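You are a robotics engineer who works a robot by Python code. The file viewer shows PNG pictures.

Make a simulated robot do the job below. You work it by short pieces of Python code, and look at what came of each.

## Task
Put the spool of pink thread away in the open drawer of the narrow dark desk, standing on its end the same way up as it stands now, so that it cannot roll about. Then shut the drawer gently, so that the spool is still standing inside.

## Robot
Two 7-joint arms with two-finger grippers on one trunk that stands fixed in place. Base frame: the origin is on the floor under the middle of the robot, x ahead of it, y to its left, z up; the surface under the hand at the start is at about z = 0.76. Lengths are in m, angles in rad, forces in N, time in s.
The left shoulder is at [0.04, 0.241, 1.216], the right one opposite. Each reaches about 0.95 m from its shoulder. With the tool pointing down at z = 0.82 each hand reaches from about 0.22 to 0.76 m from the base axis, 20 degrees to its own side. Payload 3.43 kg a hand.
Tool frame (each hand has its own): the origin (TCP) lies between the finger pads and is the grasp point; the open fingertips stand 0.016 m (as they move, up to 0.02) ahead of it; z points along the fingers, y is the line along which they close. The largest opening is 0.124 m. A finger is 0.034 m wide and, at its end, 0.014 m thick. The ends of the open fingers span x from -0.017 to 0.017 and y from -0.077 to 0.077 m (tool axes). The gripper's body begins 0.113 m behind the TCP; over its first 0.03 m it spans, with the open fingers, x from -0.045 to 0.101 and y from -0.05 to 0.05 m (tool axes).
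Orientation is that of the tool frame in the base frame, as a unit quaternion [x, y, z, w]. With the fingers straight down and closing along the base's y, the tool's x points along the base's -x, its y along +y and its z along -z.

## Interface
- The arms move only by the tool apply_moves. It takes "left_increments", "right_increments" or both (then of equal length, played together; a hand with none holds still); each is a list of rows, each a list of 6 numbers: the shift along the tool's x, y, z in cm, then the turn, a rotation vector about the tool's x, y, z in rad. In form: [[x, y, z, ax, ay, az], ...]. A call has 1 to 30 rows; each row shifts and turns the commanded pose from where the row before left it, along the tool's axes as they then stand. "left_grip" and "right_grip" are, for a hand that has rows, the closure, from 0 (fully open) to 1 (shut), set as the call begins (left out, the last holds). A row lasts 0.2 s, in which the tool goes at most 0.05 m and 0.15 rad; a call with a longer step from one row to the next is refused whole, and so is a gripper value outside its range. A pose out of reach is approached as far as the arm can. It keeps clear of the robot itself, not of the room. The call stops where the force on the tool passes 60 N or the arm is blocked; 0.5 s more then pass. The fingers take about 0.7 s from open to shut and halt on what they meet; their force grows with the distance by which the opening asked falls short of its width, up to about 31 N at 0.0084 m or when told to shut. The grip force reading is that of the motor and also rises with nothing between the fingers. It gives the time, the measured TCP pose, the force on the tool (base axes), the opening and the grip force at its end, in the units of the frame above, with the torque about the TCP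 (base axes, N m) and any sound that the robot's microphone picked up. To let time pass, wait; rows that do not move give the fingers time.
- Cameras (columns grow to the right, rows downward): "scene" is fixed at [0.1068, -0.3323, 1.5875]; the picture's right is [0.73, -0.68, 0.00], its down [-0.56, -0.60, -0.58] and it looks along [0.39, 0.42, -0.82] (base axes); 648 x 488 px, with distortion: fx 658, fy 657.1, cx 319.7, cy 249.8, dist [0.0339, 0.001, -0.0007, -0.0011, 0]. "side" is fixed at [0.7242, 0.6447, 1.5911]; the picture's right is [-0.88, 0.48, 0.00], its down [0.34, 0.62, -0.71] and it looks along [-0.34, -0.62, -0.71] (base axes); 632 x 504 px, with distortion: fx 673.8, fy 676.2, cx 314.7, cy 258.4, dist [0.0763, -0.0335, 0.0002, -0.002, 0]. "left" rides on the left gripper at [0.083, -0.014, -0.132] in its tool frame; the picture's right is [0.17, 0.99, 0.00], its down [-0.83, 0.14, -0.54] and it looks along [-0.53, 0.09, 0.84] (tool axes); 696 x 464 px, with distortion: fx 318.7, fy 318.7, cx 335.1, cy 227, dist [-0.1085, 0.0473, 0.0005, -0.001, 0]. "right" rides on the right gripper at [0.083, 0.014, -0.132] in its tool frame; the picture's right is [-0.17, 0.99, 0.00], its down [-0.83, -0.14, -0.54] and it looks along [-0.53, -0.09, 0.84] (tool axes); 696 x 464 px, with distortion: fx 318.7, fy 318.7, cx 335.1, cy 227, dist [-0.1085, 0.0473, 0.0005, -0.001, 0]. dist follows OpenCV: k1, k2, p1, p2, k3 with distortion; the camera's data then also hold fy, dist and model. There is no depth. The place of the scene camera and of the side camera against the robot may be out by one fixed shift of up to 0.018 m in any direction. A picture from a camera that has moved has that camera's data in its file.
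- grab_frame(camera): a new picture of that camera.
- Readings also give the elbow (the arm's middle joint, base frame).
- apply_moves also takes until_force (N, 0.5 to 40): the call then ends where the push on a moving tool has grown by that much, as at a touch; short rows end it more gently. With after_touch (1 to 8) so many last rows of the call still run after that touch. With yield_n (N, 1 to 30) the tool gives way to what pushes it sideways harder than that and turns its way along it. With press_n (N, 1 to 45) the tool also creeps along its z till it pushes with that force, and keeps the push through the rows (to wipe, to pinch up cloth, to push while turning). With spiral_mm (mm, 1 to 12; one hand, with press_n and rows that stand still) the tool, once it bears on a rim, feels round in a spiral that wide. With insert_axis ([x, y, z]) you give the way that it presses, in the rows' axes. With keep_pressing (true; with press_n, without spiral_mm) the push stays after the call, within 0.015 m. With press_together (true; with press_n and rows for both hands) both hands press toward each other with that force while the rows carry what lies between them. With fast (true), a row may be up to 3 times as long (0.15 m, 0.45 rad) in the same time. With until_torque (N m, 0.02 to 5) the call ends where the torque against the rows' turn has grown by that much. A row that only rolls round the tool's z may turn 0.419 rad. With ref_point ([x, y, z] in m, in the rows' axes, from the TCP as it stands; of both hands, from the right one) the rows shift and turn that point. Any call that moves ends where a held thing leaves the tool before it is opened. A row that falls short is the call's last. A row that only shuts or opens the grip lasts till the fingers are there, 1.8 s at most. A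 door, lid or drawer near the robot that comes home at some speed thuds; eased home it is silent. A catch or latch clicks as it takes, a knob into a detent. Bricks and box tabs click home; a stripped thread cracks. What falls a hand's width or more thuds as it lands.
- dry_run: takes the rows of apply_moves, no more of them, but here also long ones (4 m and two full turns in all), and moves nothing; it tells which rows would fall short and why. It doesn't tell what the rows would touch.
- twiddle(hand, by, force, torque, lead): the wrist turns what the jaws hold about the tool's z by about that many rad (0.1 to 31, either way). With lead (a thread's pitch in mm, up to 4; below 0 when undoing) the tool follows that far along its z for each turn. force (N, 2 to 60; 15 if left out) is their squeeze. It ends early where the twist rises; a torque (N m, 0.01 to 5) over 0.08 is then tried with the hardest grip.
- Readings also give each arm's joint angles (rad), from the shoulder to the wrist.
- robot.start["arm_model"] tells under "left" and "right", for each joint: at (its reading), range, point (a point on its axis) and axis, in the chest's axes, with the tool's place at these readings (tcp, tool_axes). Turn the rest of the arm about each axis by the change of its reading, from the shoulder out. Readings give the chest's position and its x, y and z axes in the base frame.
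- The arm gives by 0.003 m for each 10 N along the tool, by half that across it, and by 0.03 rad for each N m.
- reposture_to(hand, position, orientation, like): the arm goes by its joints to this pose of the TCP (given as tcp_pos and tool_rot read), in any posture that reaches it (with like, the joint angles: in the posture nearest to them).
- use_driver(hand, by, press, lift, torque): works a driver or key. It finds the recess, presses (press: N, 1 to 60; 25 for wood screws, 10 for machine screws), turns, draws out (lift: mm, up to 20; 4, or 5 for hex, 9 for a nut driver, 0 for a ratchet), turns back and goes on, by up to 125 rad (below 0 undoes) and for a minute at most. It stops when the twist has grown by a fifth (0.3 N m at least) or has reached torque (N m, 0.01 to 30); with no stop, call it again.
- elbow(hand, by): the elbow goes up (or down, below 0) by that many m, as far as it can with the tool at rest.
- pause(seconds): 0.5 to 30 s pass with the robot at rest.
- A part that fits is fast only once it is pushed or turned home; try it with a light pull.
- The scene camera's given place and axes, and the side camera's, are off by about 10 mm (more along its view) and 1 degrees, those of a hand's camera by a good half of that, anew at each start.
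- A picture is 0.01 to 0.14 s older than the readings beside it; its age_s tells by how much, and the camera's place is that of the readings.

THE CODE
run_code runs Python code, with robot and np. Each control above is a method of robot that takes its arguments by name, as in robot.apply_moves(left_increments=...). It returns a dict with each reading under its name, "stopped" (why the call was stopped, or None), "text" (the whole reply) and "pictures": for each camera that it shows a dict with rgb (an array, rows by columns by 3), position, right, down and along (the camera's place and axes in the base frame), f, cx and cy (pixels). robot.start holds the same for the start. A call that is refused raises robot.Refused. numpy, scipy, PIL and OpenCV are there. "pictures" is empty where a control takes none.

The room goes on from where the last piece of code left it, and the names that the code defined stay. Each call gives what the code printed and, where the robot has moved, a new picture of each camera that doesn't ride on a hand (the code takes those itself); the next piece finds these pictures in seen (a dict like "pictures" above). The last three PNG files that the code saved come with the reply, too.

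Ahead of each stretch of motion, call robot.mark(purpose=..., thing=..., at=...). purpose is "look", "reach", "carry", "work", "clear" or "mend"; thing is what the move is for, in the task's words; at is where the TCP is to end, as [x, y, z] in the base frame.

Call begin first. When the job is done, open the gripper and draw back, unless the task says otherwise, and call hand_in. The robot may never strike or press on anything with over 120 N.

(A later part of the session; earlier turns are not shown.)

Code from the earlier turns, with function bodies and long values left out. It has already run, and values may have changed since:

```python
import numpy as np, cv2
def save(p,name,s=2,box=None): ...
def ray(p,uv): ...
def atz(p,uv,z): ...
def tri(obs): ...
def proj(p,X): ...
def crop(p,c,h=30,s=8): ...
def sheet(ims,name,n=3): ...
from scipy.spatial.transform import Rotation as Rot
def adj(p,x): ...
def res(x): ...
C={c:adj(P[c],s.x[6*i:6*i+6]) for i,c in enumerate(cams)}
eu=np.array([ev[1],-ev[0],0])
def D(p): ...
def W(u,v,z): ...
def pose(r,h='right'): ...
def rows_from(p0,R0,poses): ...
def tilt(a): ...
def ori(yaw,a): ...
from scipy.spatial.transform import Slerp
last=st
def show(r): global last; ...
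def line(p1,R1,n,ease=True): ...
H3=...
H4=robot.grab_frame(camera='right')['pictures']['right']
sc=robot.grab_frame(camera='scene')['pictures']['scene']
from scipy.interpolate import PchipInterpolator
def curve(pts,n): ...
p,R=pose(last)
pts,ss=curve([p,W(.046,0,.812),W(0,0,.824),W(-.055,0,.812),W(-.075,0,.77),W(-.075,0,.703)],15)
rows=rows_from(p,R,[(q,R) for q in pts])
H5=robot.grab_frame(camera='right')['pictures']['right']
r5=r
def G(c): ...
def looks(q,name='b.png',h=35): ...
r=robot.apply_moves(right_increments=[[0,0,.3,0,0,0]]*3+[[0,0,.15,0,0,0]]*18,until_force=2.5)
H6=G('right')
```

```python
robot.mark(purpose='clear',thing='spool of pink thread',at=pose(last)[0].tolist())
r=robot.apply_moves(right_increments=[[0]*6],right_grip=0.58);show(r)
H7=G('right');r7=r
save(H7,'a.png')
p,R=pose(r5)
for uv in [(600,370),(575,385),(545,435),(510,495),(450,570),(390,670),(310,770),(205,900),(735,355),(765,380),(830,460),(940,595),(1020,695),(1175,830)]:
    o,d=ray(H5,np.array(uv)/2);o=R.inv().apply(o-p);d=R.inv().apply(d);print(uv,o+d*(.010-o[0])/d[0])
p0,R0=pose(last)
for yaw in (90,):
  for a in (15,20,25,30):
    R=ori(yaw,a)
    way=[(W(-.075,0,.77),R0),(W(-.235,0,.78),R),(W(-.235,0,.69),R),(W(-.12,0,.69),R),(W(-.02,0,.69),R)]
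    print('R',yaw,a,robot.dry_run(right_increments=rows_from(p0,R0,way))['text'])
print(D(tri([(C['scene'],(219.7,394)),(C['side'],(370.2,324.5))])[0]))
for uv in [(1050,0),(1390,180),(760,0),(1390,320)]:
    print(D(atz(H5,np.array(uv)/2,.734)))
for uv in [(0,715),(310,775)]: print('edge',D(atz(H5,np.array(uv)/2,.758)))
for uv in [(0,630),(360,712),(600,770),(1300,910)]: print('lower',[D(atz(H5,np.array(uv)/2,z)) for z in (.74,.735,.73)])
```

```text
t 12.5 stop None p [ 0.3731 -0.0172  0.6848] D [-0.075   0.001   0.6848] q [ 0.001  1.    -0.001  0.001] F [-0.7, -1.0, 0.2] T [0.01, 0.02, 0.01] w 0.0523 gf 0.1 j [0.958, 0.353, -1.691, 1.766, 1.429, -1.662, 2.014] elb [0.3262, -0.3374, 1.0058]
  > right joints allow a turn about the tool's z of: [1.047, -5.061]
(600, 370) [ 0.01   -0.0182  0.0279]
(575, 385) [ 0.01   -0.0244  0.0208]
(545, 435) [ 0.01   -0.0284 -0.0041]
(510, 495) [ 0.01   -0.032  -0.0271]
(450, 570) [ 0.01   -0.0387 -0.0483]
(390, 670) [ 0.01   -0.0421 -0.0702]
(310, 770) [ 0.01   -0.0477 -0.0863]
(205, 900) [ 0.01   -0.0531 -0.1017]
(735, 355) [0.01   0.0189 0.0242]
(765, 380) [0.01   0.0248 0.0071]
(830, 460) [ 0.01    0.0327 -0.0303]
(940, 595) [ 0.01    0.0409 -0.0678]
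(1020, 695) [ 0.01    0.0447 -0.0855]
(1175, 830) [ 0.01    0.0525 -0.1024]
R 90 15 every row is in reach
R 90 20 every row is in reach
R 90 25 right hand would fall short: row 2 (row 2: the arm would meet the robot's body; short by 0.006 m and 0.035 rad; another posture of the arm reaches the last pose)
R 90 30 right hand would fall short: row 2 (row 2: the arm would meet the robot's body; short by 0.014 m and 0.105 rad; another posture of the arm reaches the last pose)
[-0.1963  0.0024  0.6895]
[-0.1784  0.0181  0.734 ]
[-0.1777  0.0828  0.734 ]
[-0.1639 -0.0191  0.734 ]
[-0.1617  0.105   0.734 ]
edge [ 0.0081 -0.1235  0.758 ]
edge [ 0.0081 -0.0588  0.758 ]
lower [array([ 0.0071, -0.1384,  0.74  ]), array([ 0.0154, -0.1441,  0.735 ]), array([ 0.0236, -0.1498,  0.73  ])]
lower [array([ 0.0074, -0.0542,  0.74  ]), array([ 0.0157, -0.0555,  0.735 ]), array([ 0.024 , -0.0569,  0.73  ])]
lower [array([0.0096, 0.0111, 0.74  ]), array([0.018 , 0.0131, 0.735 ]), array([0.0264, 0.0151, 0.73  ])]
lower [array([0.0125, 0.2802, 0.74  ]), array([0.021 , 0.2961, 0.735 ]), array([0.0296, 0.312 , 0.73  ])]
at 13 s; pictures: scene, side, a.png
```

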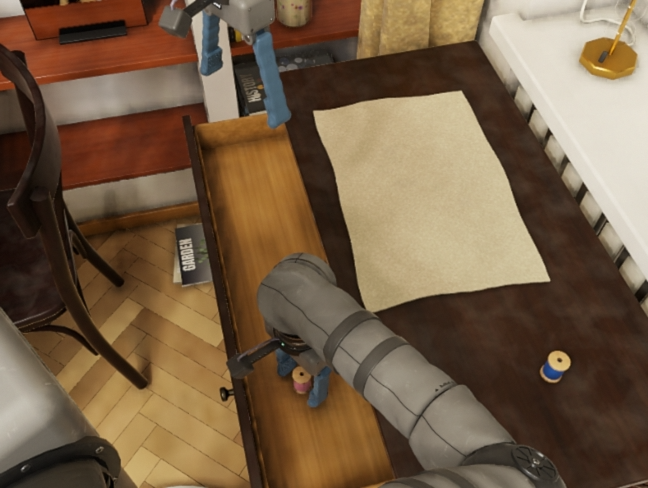

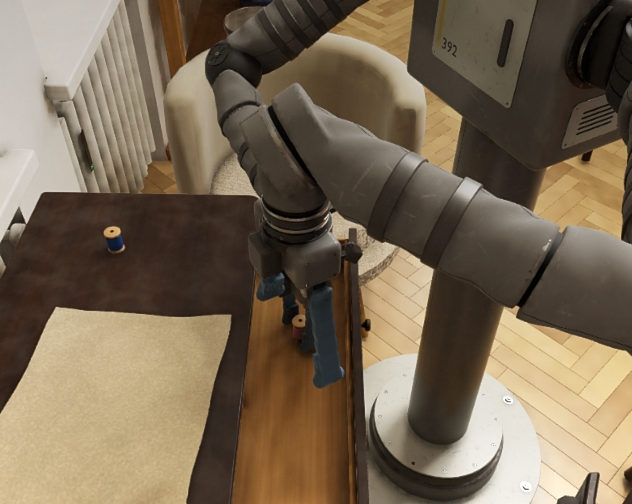

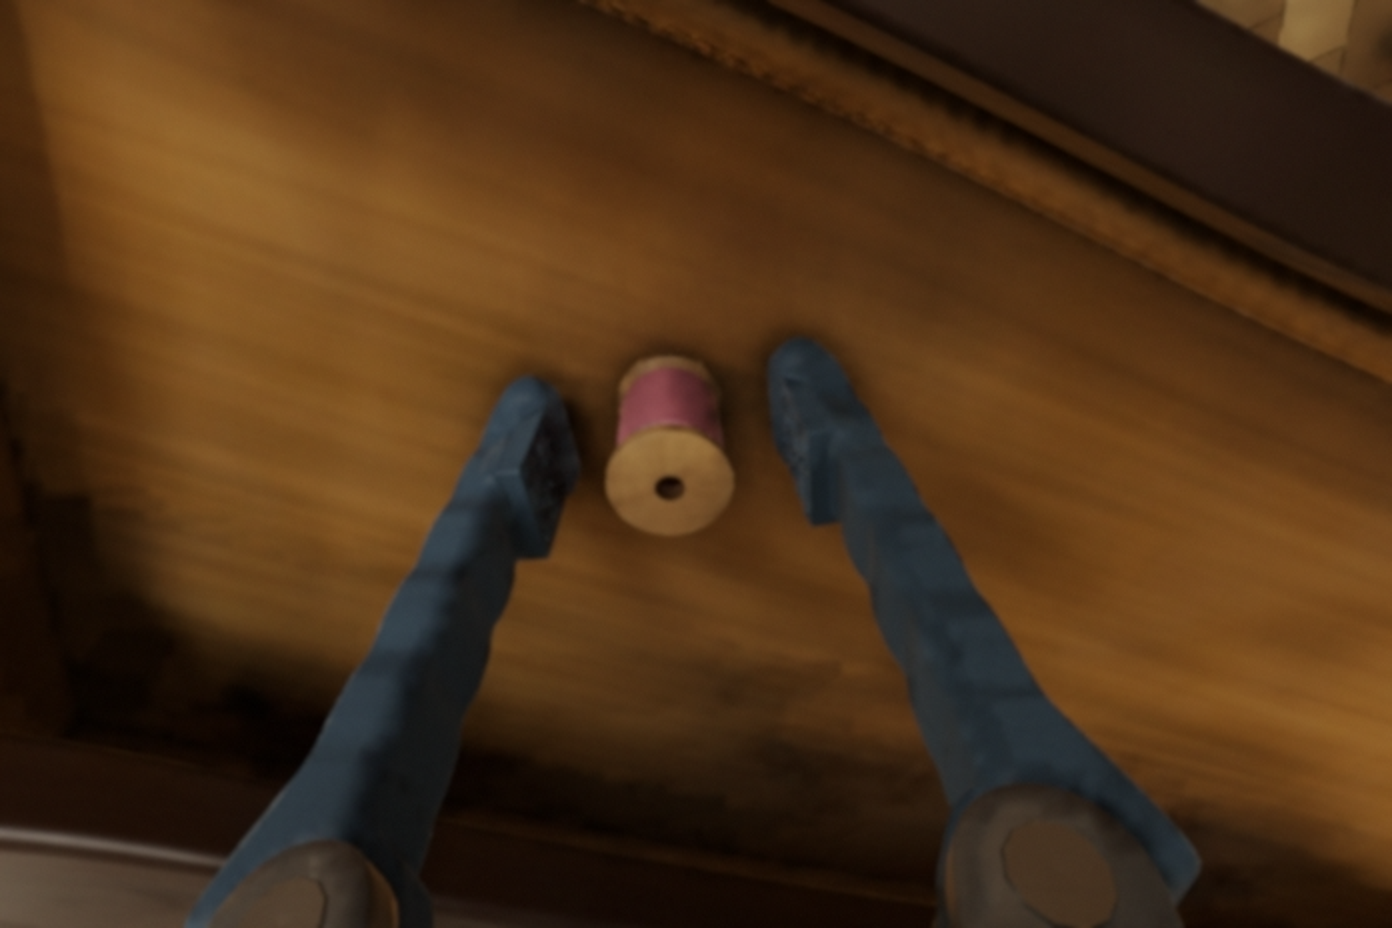

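```python
p0,R0=pose(last)
up=p0+[0,0,.07]
Rp=ori(90,20)
def arc(p0,R0):
    pts,ss=curve([p0,W(-.10,0.001,.777),W(-.165,0.002,.783),W(-.218,0.002,.768),W(-.232,0.002,.73),W(-.232,0.002,.685)],18)
    sl=Slerp([0,1],Rot.concatenate([R0,Rp]))
    t=np.clip(np.arange(1,19)/13,0,1);a=(1-np.cos(np.pi*t))/2
    return rows_from(p0,R0,[(q,sl(min(b,1))) for q,b in zip(pts,a)])
rows1=line(up,R0,5)
d=robot.dry_run(right_increments=rows1+arc(up,R0))['text'];print(d)
if 'every row' in d:
    robot.mark(purpose='clear',thing='spool of pink thread',at=up.tolist())
    r=robot.apply_moves(right_increments=rows1);show(r)
    H8=G('right');r8=r
    if r['stopped'] is None:
        robot.mark(purpose='reach',thing='knob of the open drawer',at=W(-.232,.002,.685).tolist())
        r=robot.apply_moves(right_increments=arc(up,R0),right_grip=1.0);show(r)
        H9=G('right');r9=r
        save(H9,'a.png')
        sheet([crop(G('scene'),(255,385),65,6),crop(G('side'),(340,315),65,6)],'b.png',2)
```

```text
every row is in reach
t 14.0 stop None p [ 0.3729 -0.0168  0.7534] D [-0.0753  0.0013  0.7534] q [ 0.001  1.    -0.001  0.001] F [0.0, -0.8, -0.5] T [-0.03, -0.04, 0.01] w 0.0523 gf 0.0 j [1.086, 0.377, -1.676, 1.913, 1.593, -1.772, 2.138] elb [0.349, -0.3476, 1.0474]
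  > right joints allow a turn about the tool's z of: [0.873, -5.061]
t 17.9 stop None p [0.2352 0.0607 0.6854] D [-0.2333  0.0002  0.6854] q [-0.494  0.852 -0.15   0.087] F [0.6, 0.7, 0.1] T [-0.02, 0.02, 0.01] w 0.0 gf 27.0 j [0.986, -0.113, -2.101, 1.845, 1.435, -2.073, 1.852] elb [0.3333, -0.1716, 1.0026]
  > right joints allow a turn about the tool's z of: [1.92, -4.887]
at 18 s; pictures: scene, side, a.png, b.png
```

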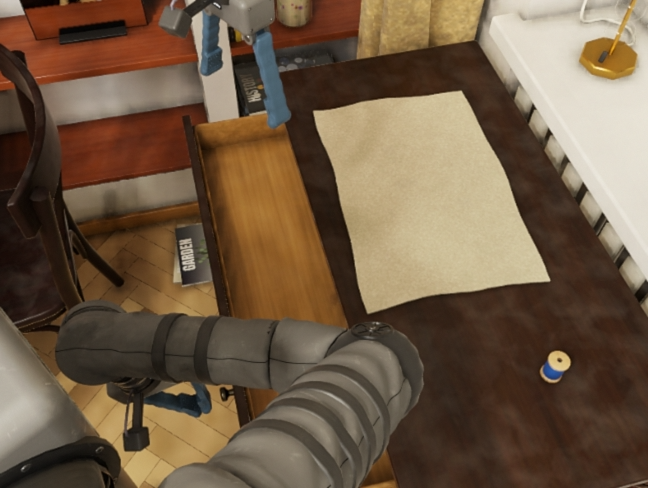

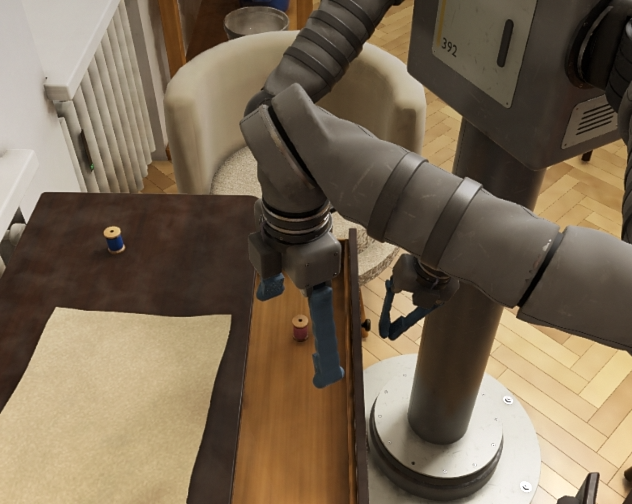

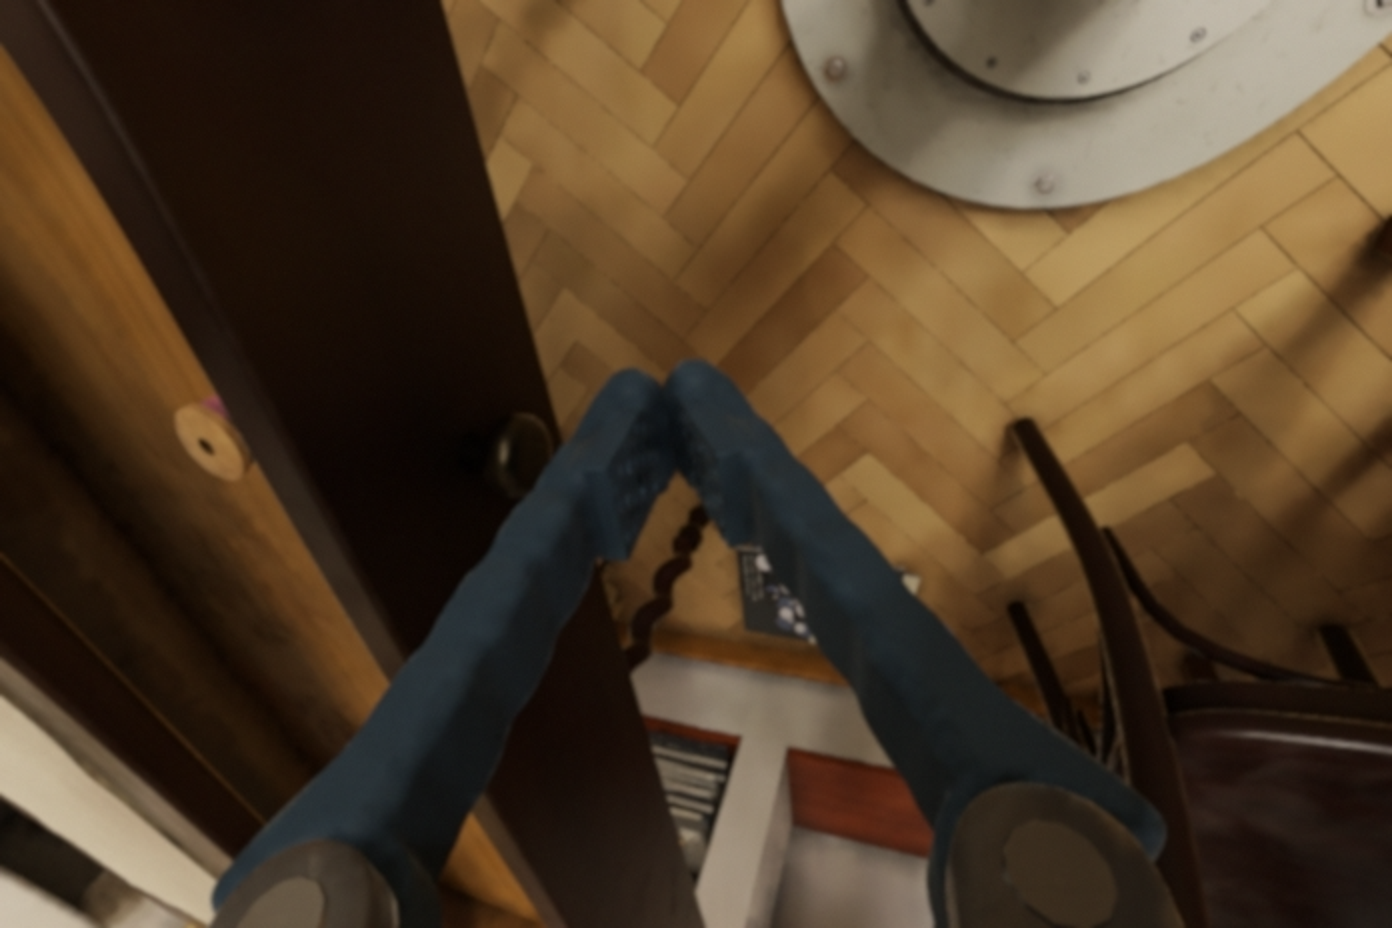

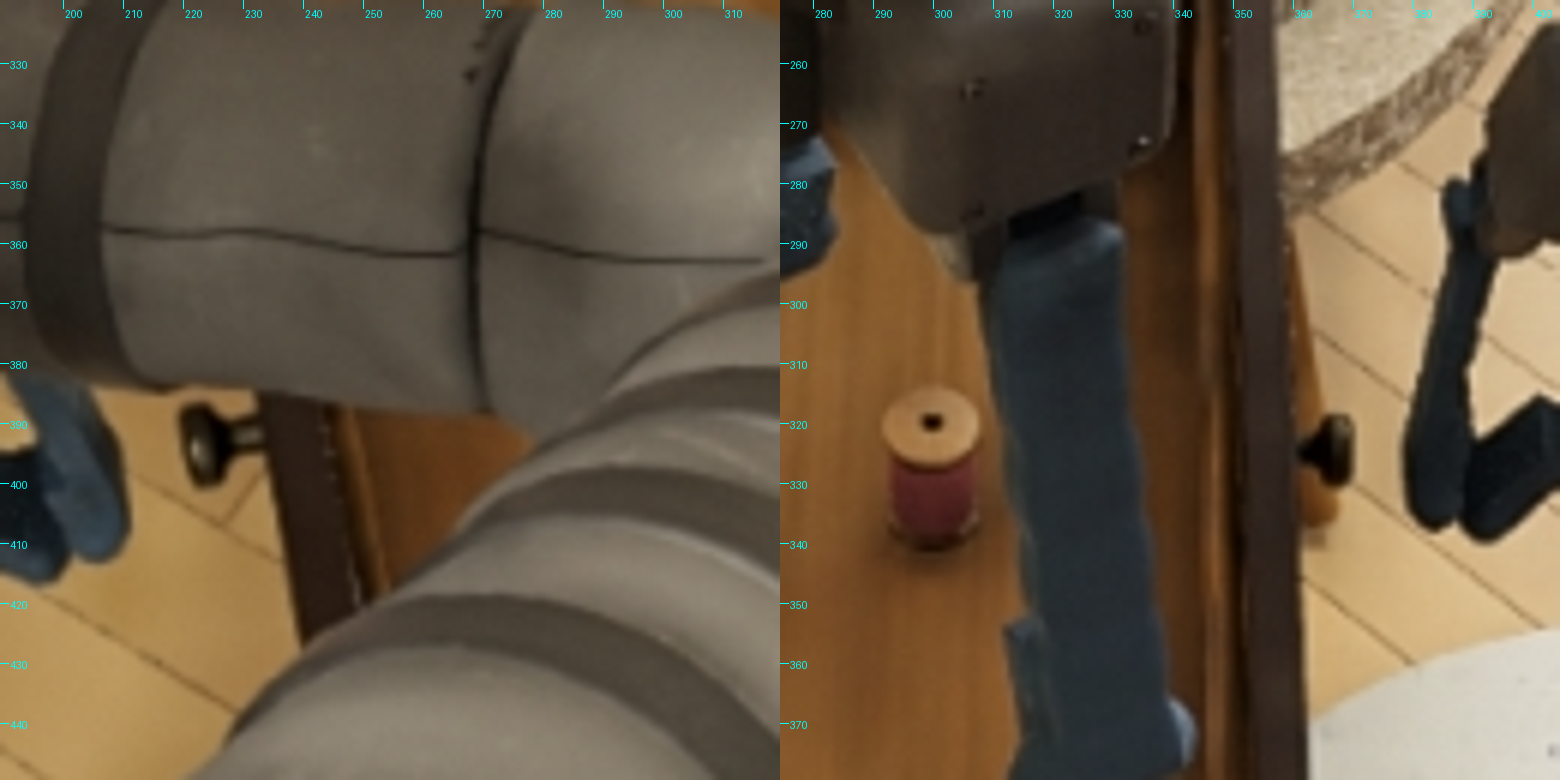

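```python
def push(steps):
    d=Rp.inv().apply(eu)
    return [[float(a) for a in d*s]+[0,0,0] for s in steps]
robot.mark(purpose='work',thing='open drawer of the narrow dark desk',at=W(-.158,.002,.685).tolist())
r=robot.apply_moves(right_increments=push([.4]*5+[.5]*11),until_force=20);show(r)
H10=G('right');r10=r
save(H10,'a.png')
sheet([crop(G('scene'),(310,365),65,6),crop(G('side'),(300,315),65,6)],'b.png',2)
```

```text
t 21.6 stop None p [0.2996 0.0248 0.6843] D [-0.1596  0.001   0.6843] q [-0.4949  0.8518 -0.149   0.086 ] F [-4.9, 3.6, -1.4] T [-0.01, 0.02, 0.0] w 0.0 gf 27.2 j [1.049, 0.037, -2.054, 1.859, 1.358, -1.953, 1.653] elb [0.354, -0.2299, 1.0192]
  > right joints allow a turn about the tool's z of: [2.443, -4.712]
at 22 s; pictures: scene, side, a.png, b.png
```

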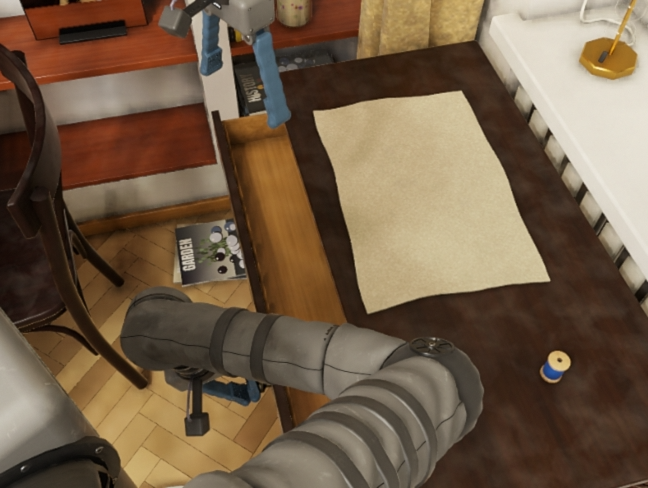

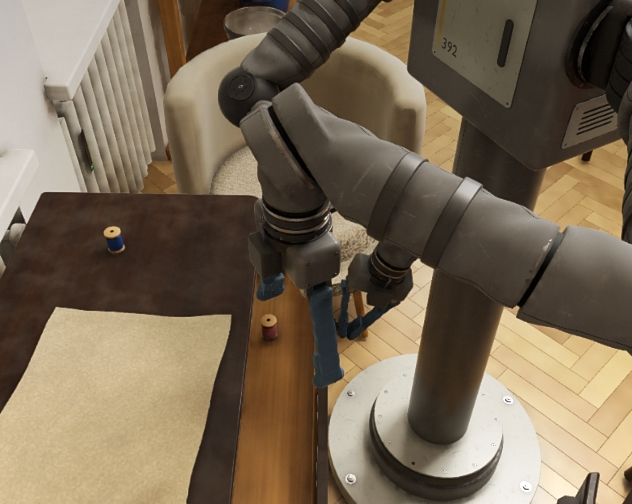

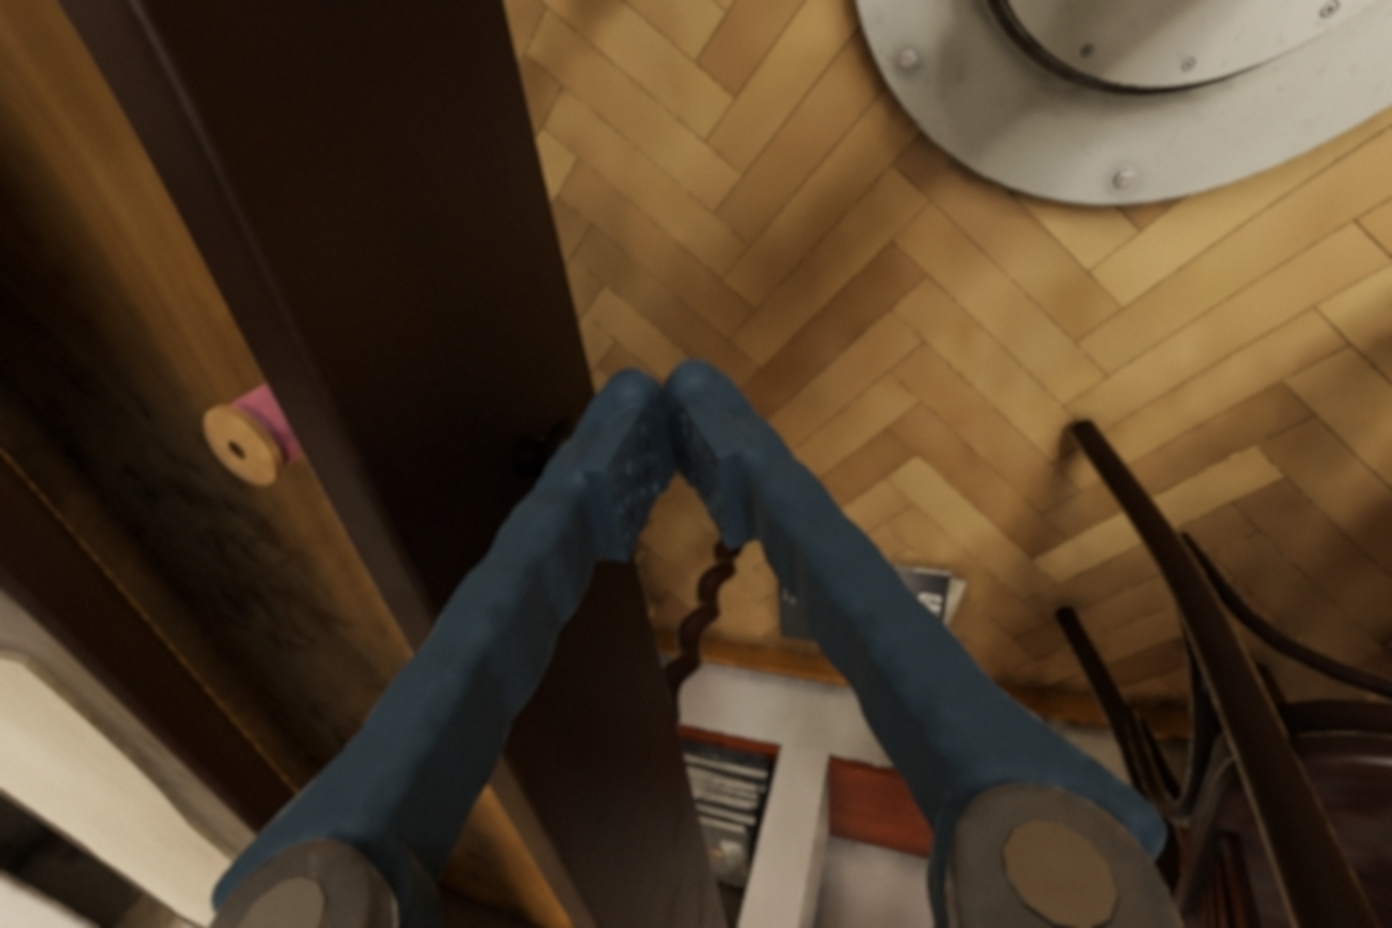

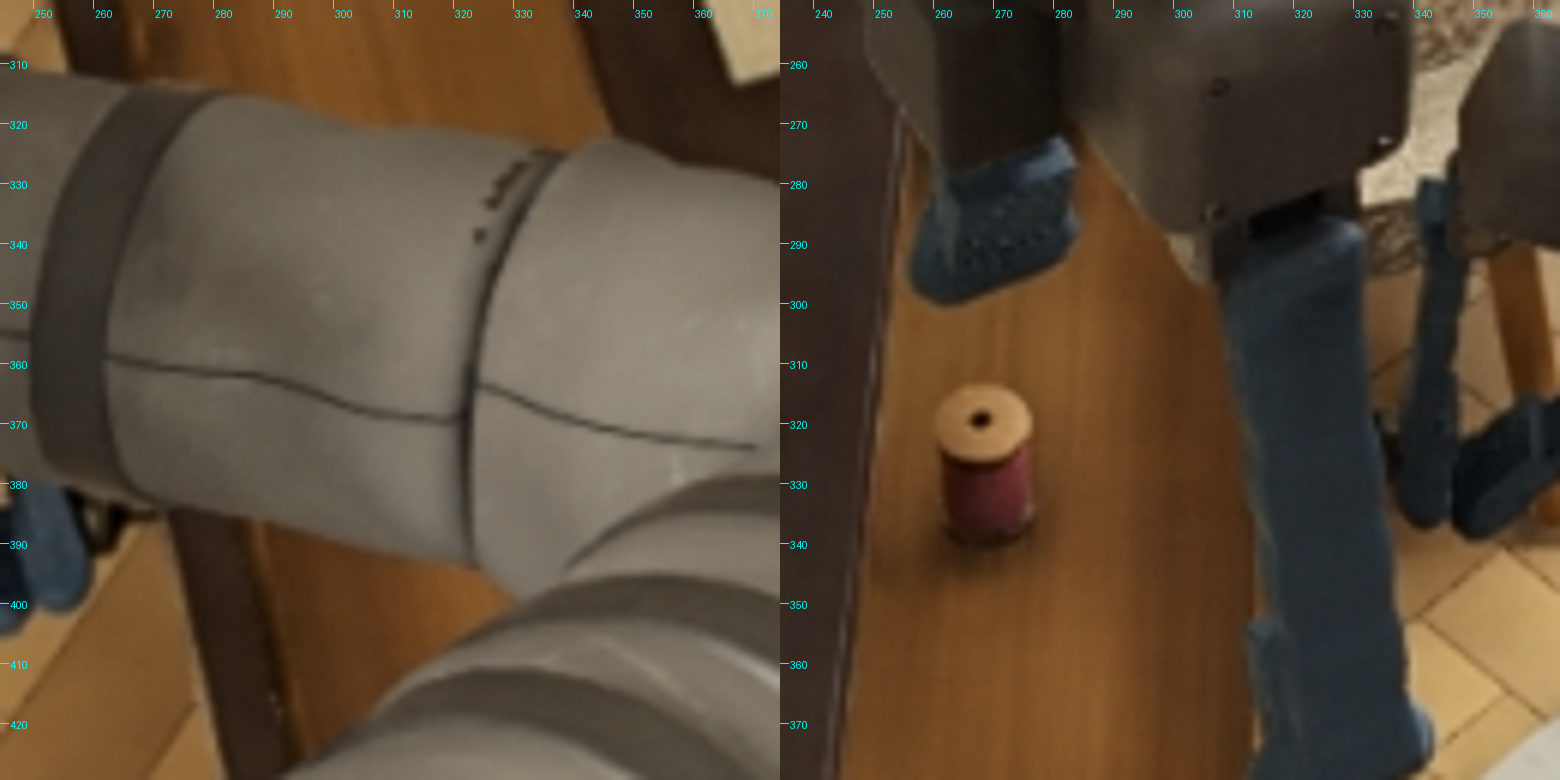

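```python
robot.mark(purpose='work',thing='open drawer of the narrow dark desk',at=W(-.035,.002,.685).tolist())
r=robot.apply_moves(right_increments=push([.3]+[.5]*14),until_force=10);show(r)
H11=G('right');r11=r
save(H11,'a.png')
if r['stopped'] is None:
    r=robot.apply_moves(right_increments=push([.3,.5,.5,.5,.4,.3,.3]+[.2]*23),until_force=8);show(r)
    H12=G('right');r12=r
    save(H12,'b.png');L12=G('left');save(L12,'c.png')
```

```text
t 25.1 stop None p [ 0.3626 -0.0112  0.6843] D [-0.0871  0.001   0.6843] q [-0.4941  0.8522 -0.149   0.086 ] F [-4.8, 2.8, -0.4] T [-0.02, 0.02, 0.0] w 0.0 gf 27.6 j [1.1, 0.166, -2.011, 1.831, 1.297, -1.824, 1.442] elb [0.3582, -0.2741, 1.0348]
  > right joints allow a turn about the tool's z of: [2.618, -4.538]
t 31.4 stop None p [ 0.4257 -0.047   0.6853] D [-0.0145  0.0013  0.6853] q [-0.4942  0.8523 -0.1481  0.086 ] F [-10.3, 1.8, 1.4] T [0.03, -0.04, -0.07] w 0.0 gf 27.2 j [1.138, 0.269, -1.969, 1.761, 1.258, -1.686, 1.22] elb [0.3649, -0.3128, 1.0525]
  > right joints allow a turn about the tool's z of: [2.793, -4.363]
at 31 s; pictures: scene, side, a.png, b.png, c.png
```

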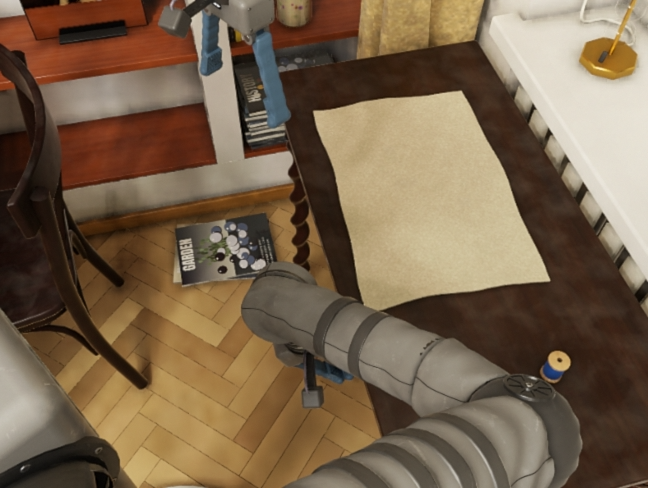

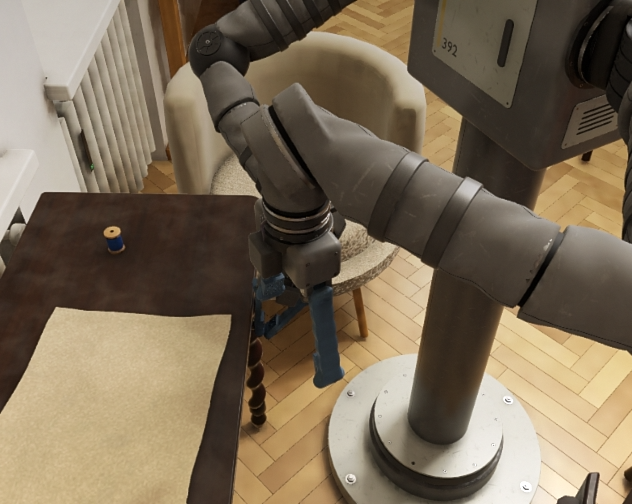

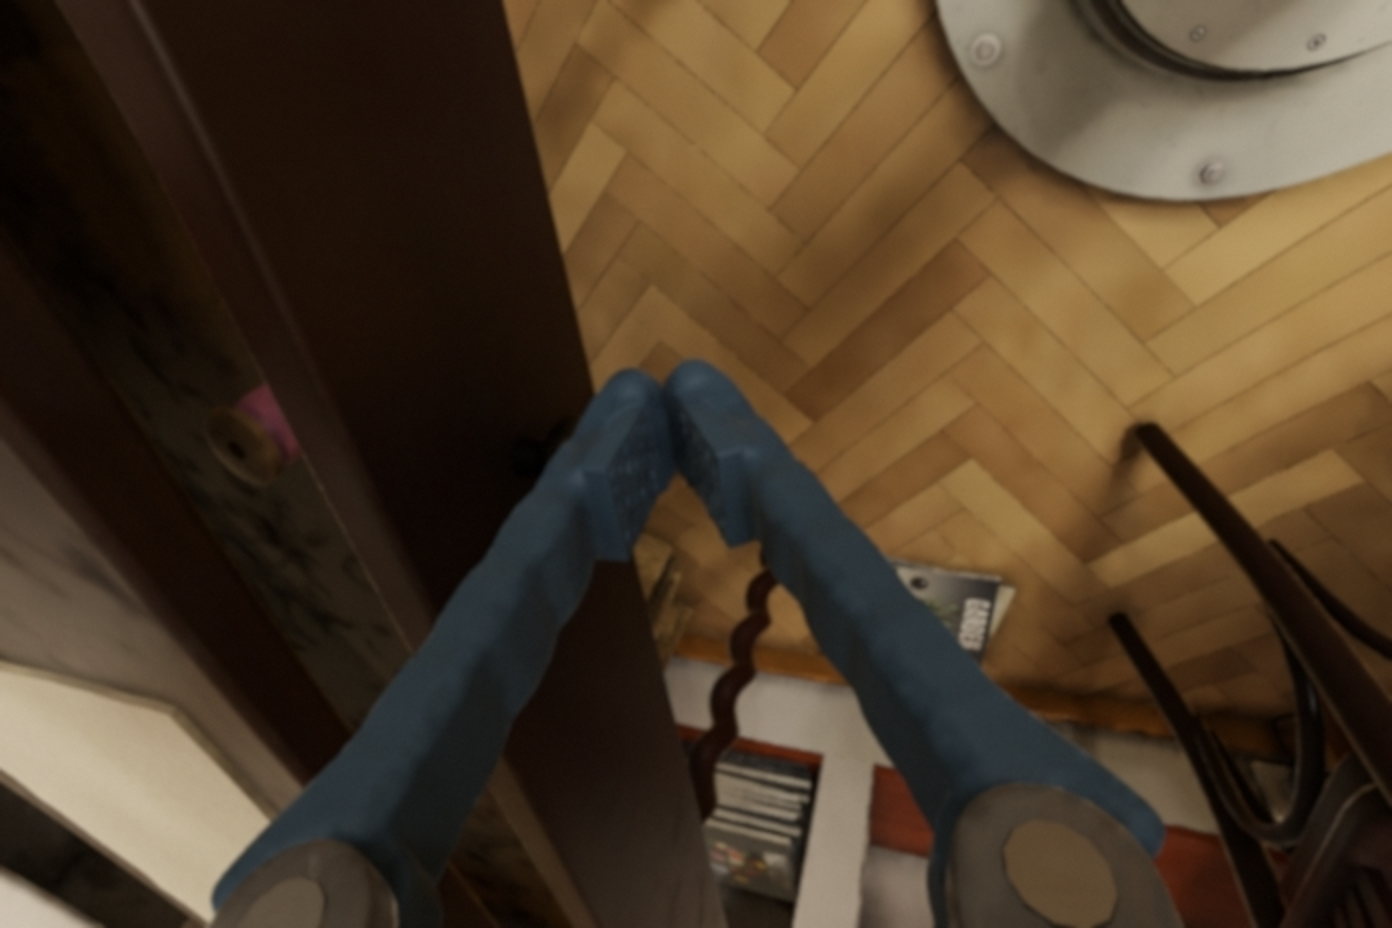

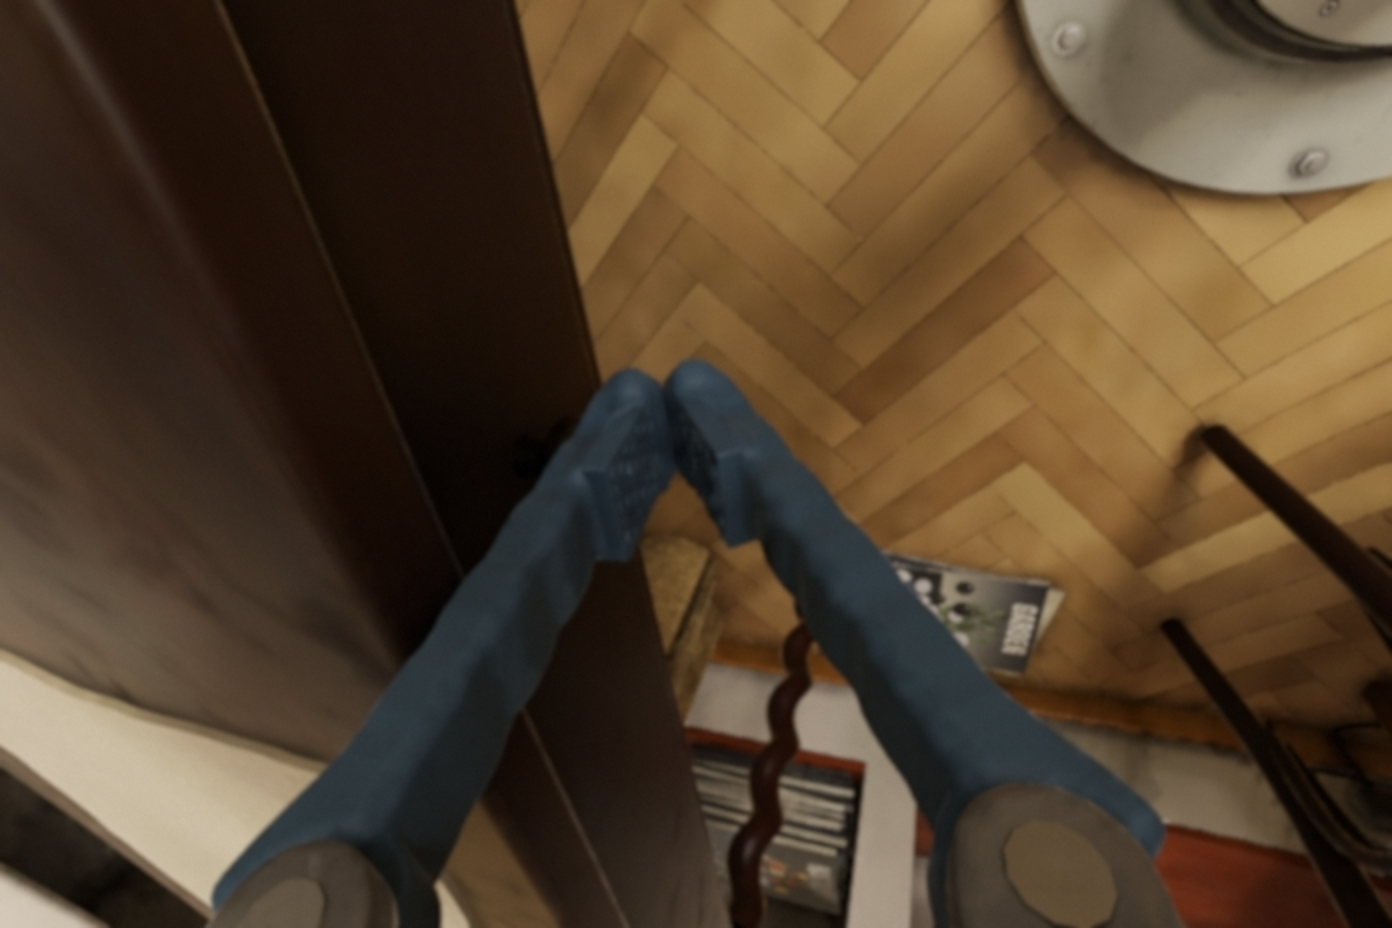

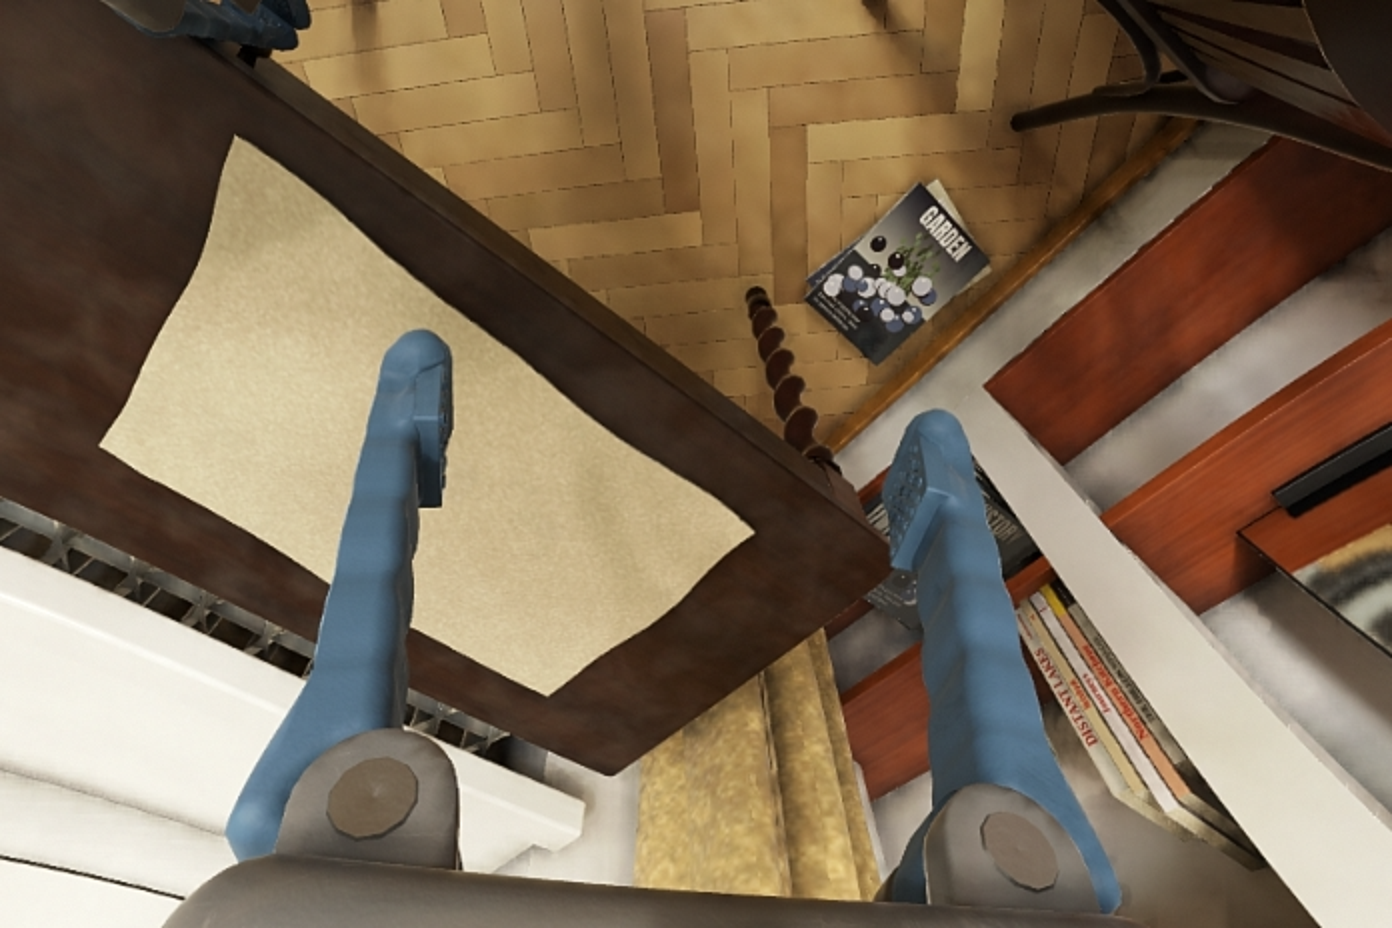

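```python
def avg(c,n=6,gam=.55):
    ps=[G(c) for _ in range(n)];q=dict(ps[0]);a=np.mean([p['rgb'] for p in ps],0)/255
    q['rgb']=(255*a**gam).astype(np.uint8);return q
def br(p,gam=.55):
    q=dict(p);q['rgb']=(255*(p['rgb']/255)**gam).astype(np.uint8);return q
La=avg('left');Ra=avg('right');Sa=avg('side');Ca=avg('scene')
sheet([crop(La,(410,240),35,10),crop(La,(110,20),50,7),crop(Sa,(262,315),35,10),crop(Ca,(350,368),35,10)],'a.png',2)
sheet([crop(br(H11),(275,90),70,5),crop(Ra,(275,90),70,5),crop(br(H11),(290,250),70,5),crop(Ra,(290,250),70,5)],'b.png',2)
save(Ra,'c.png')
```

```text
at 31 s; pictures: a.png, b.png, c.png
```

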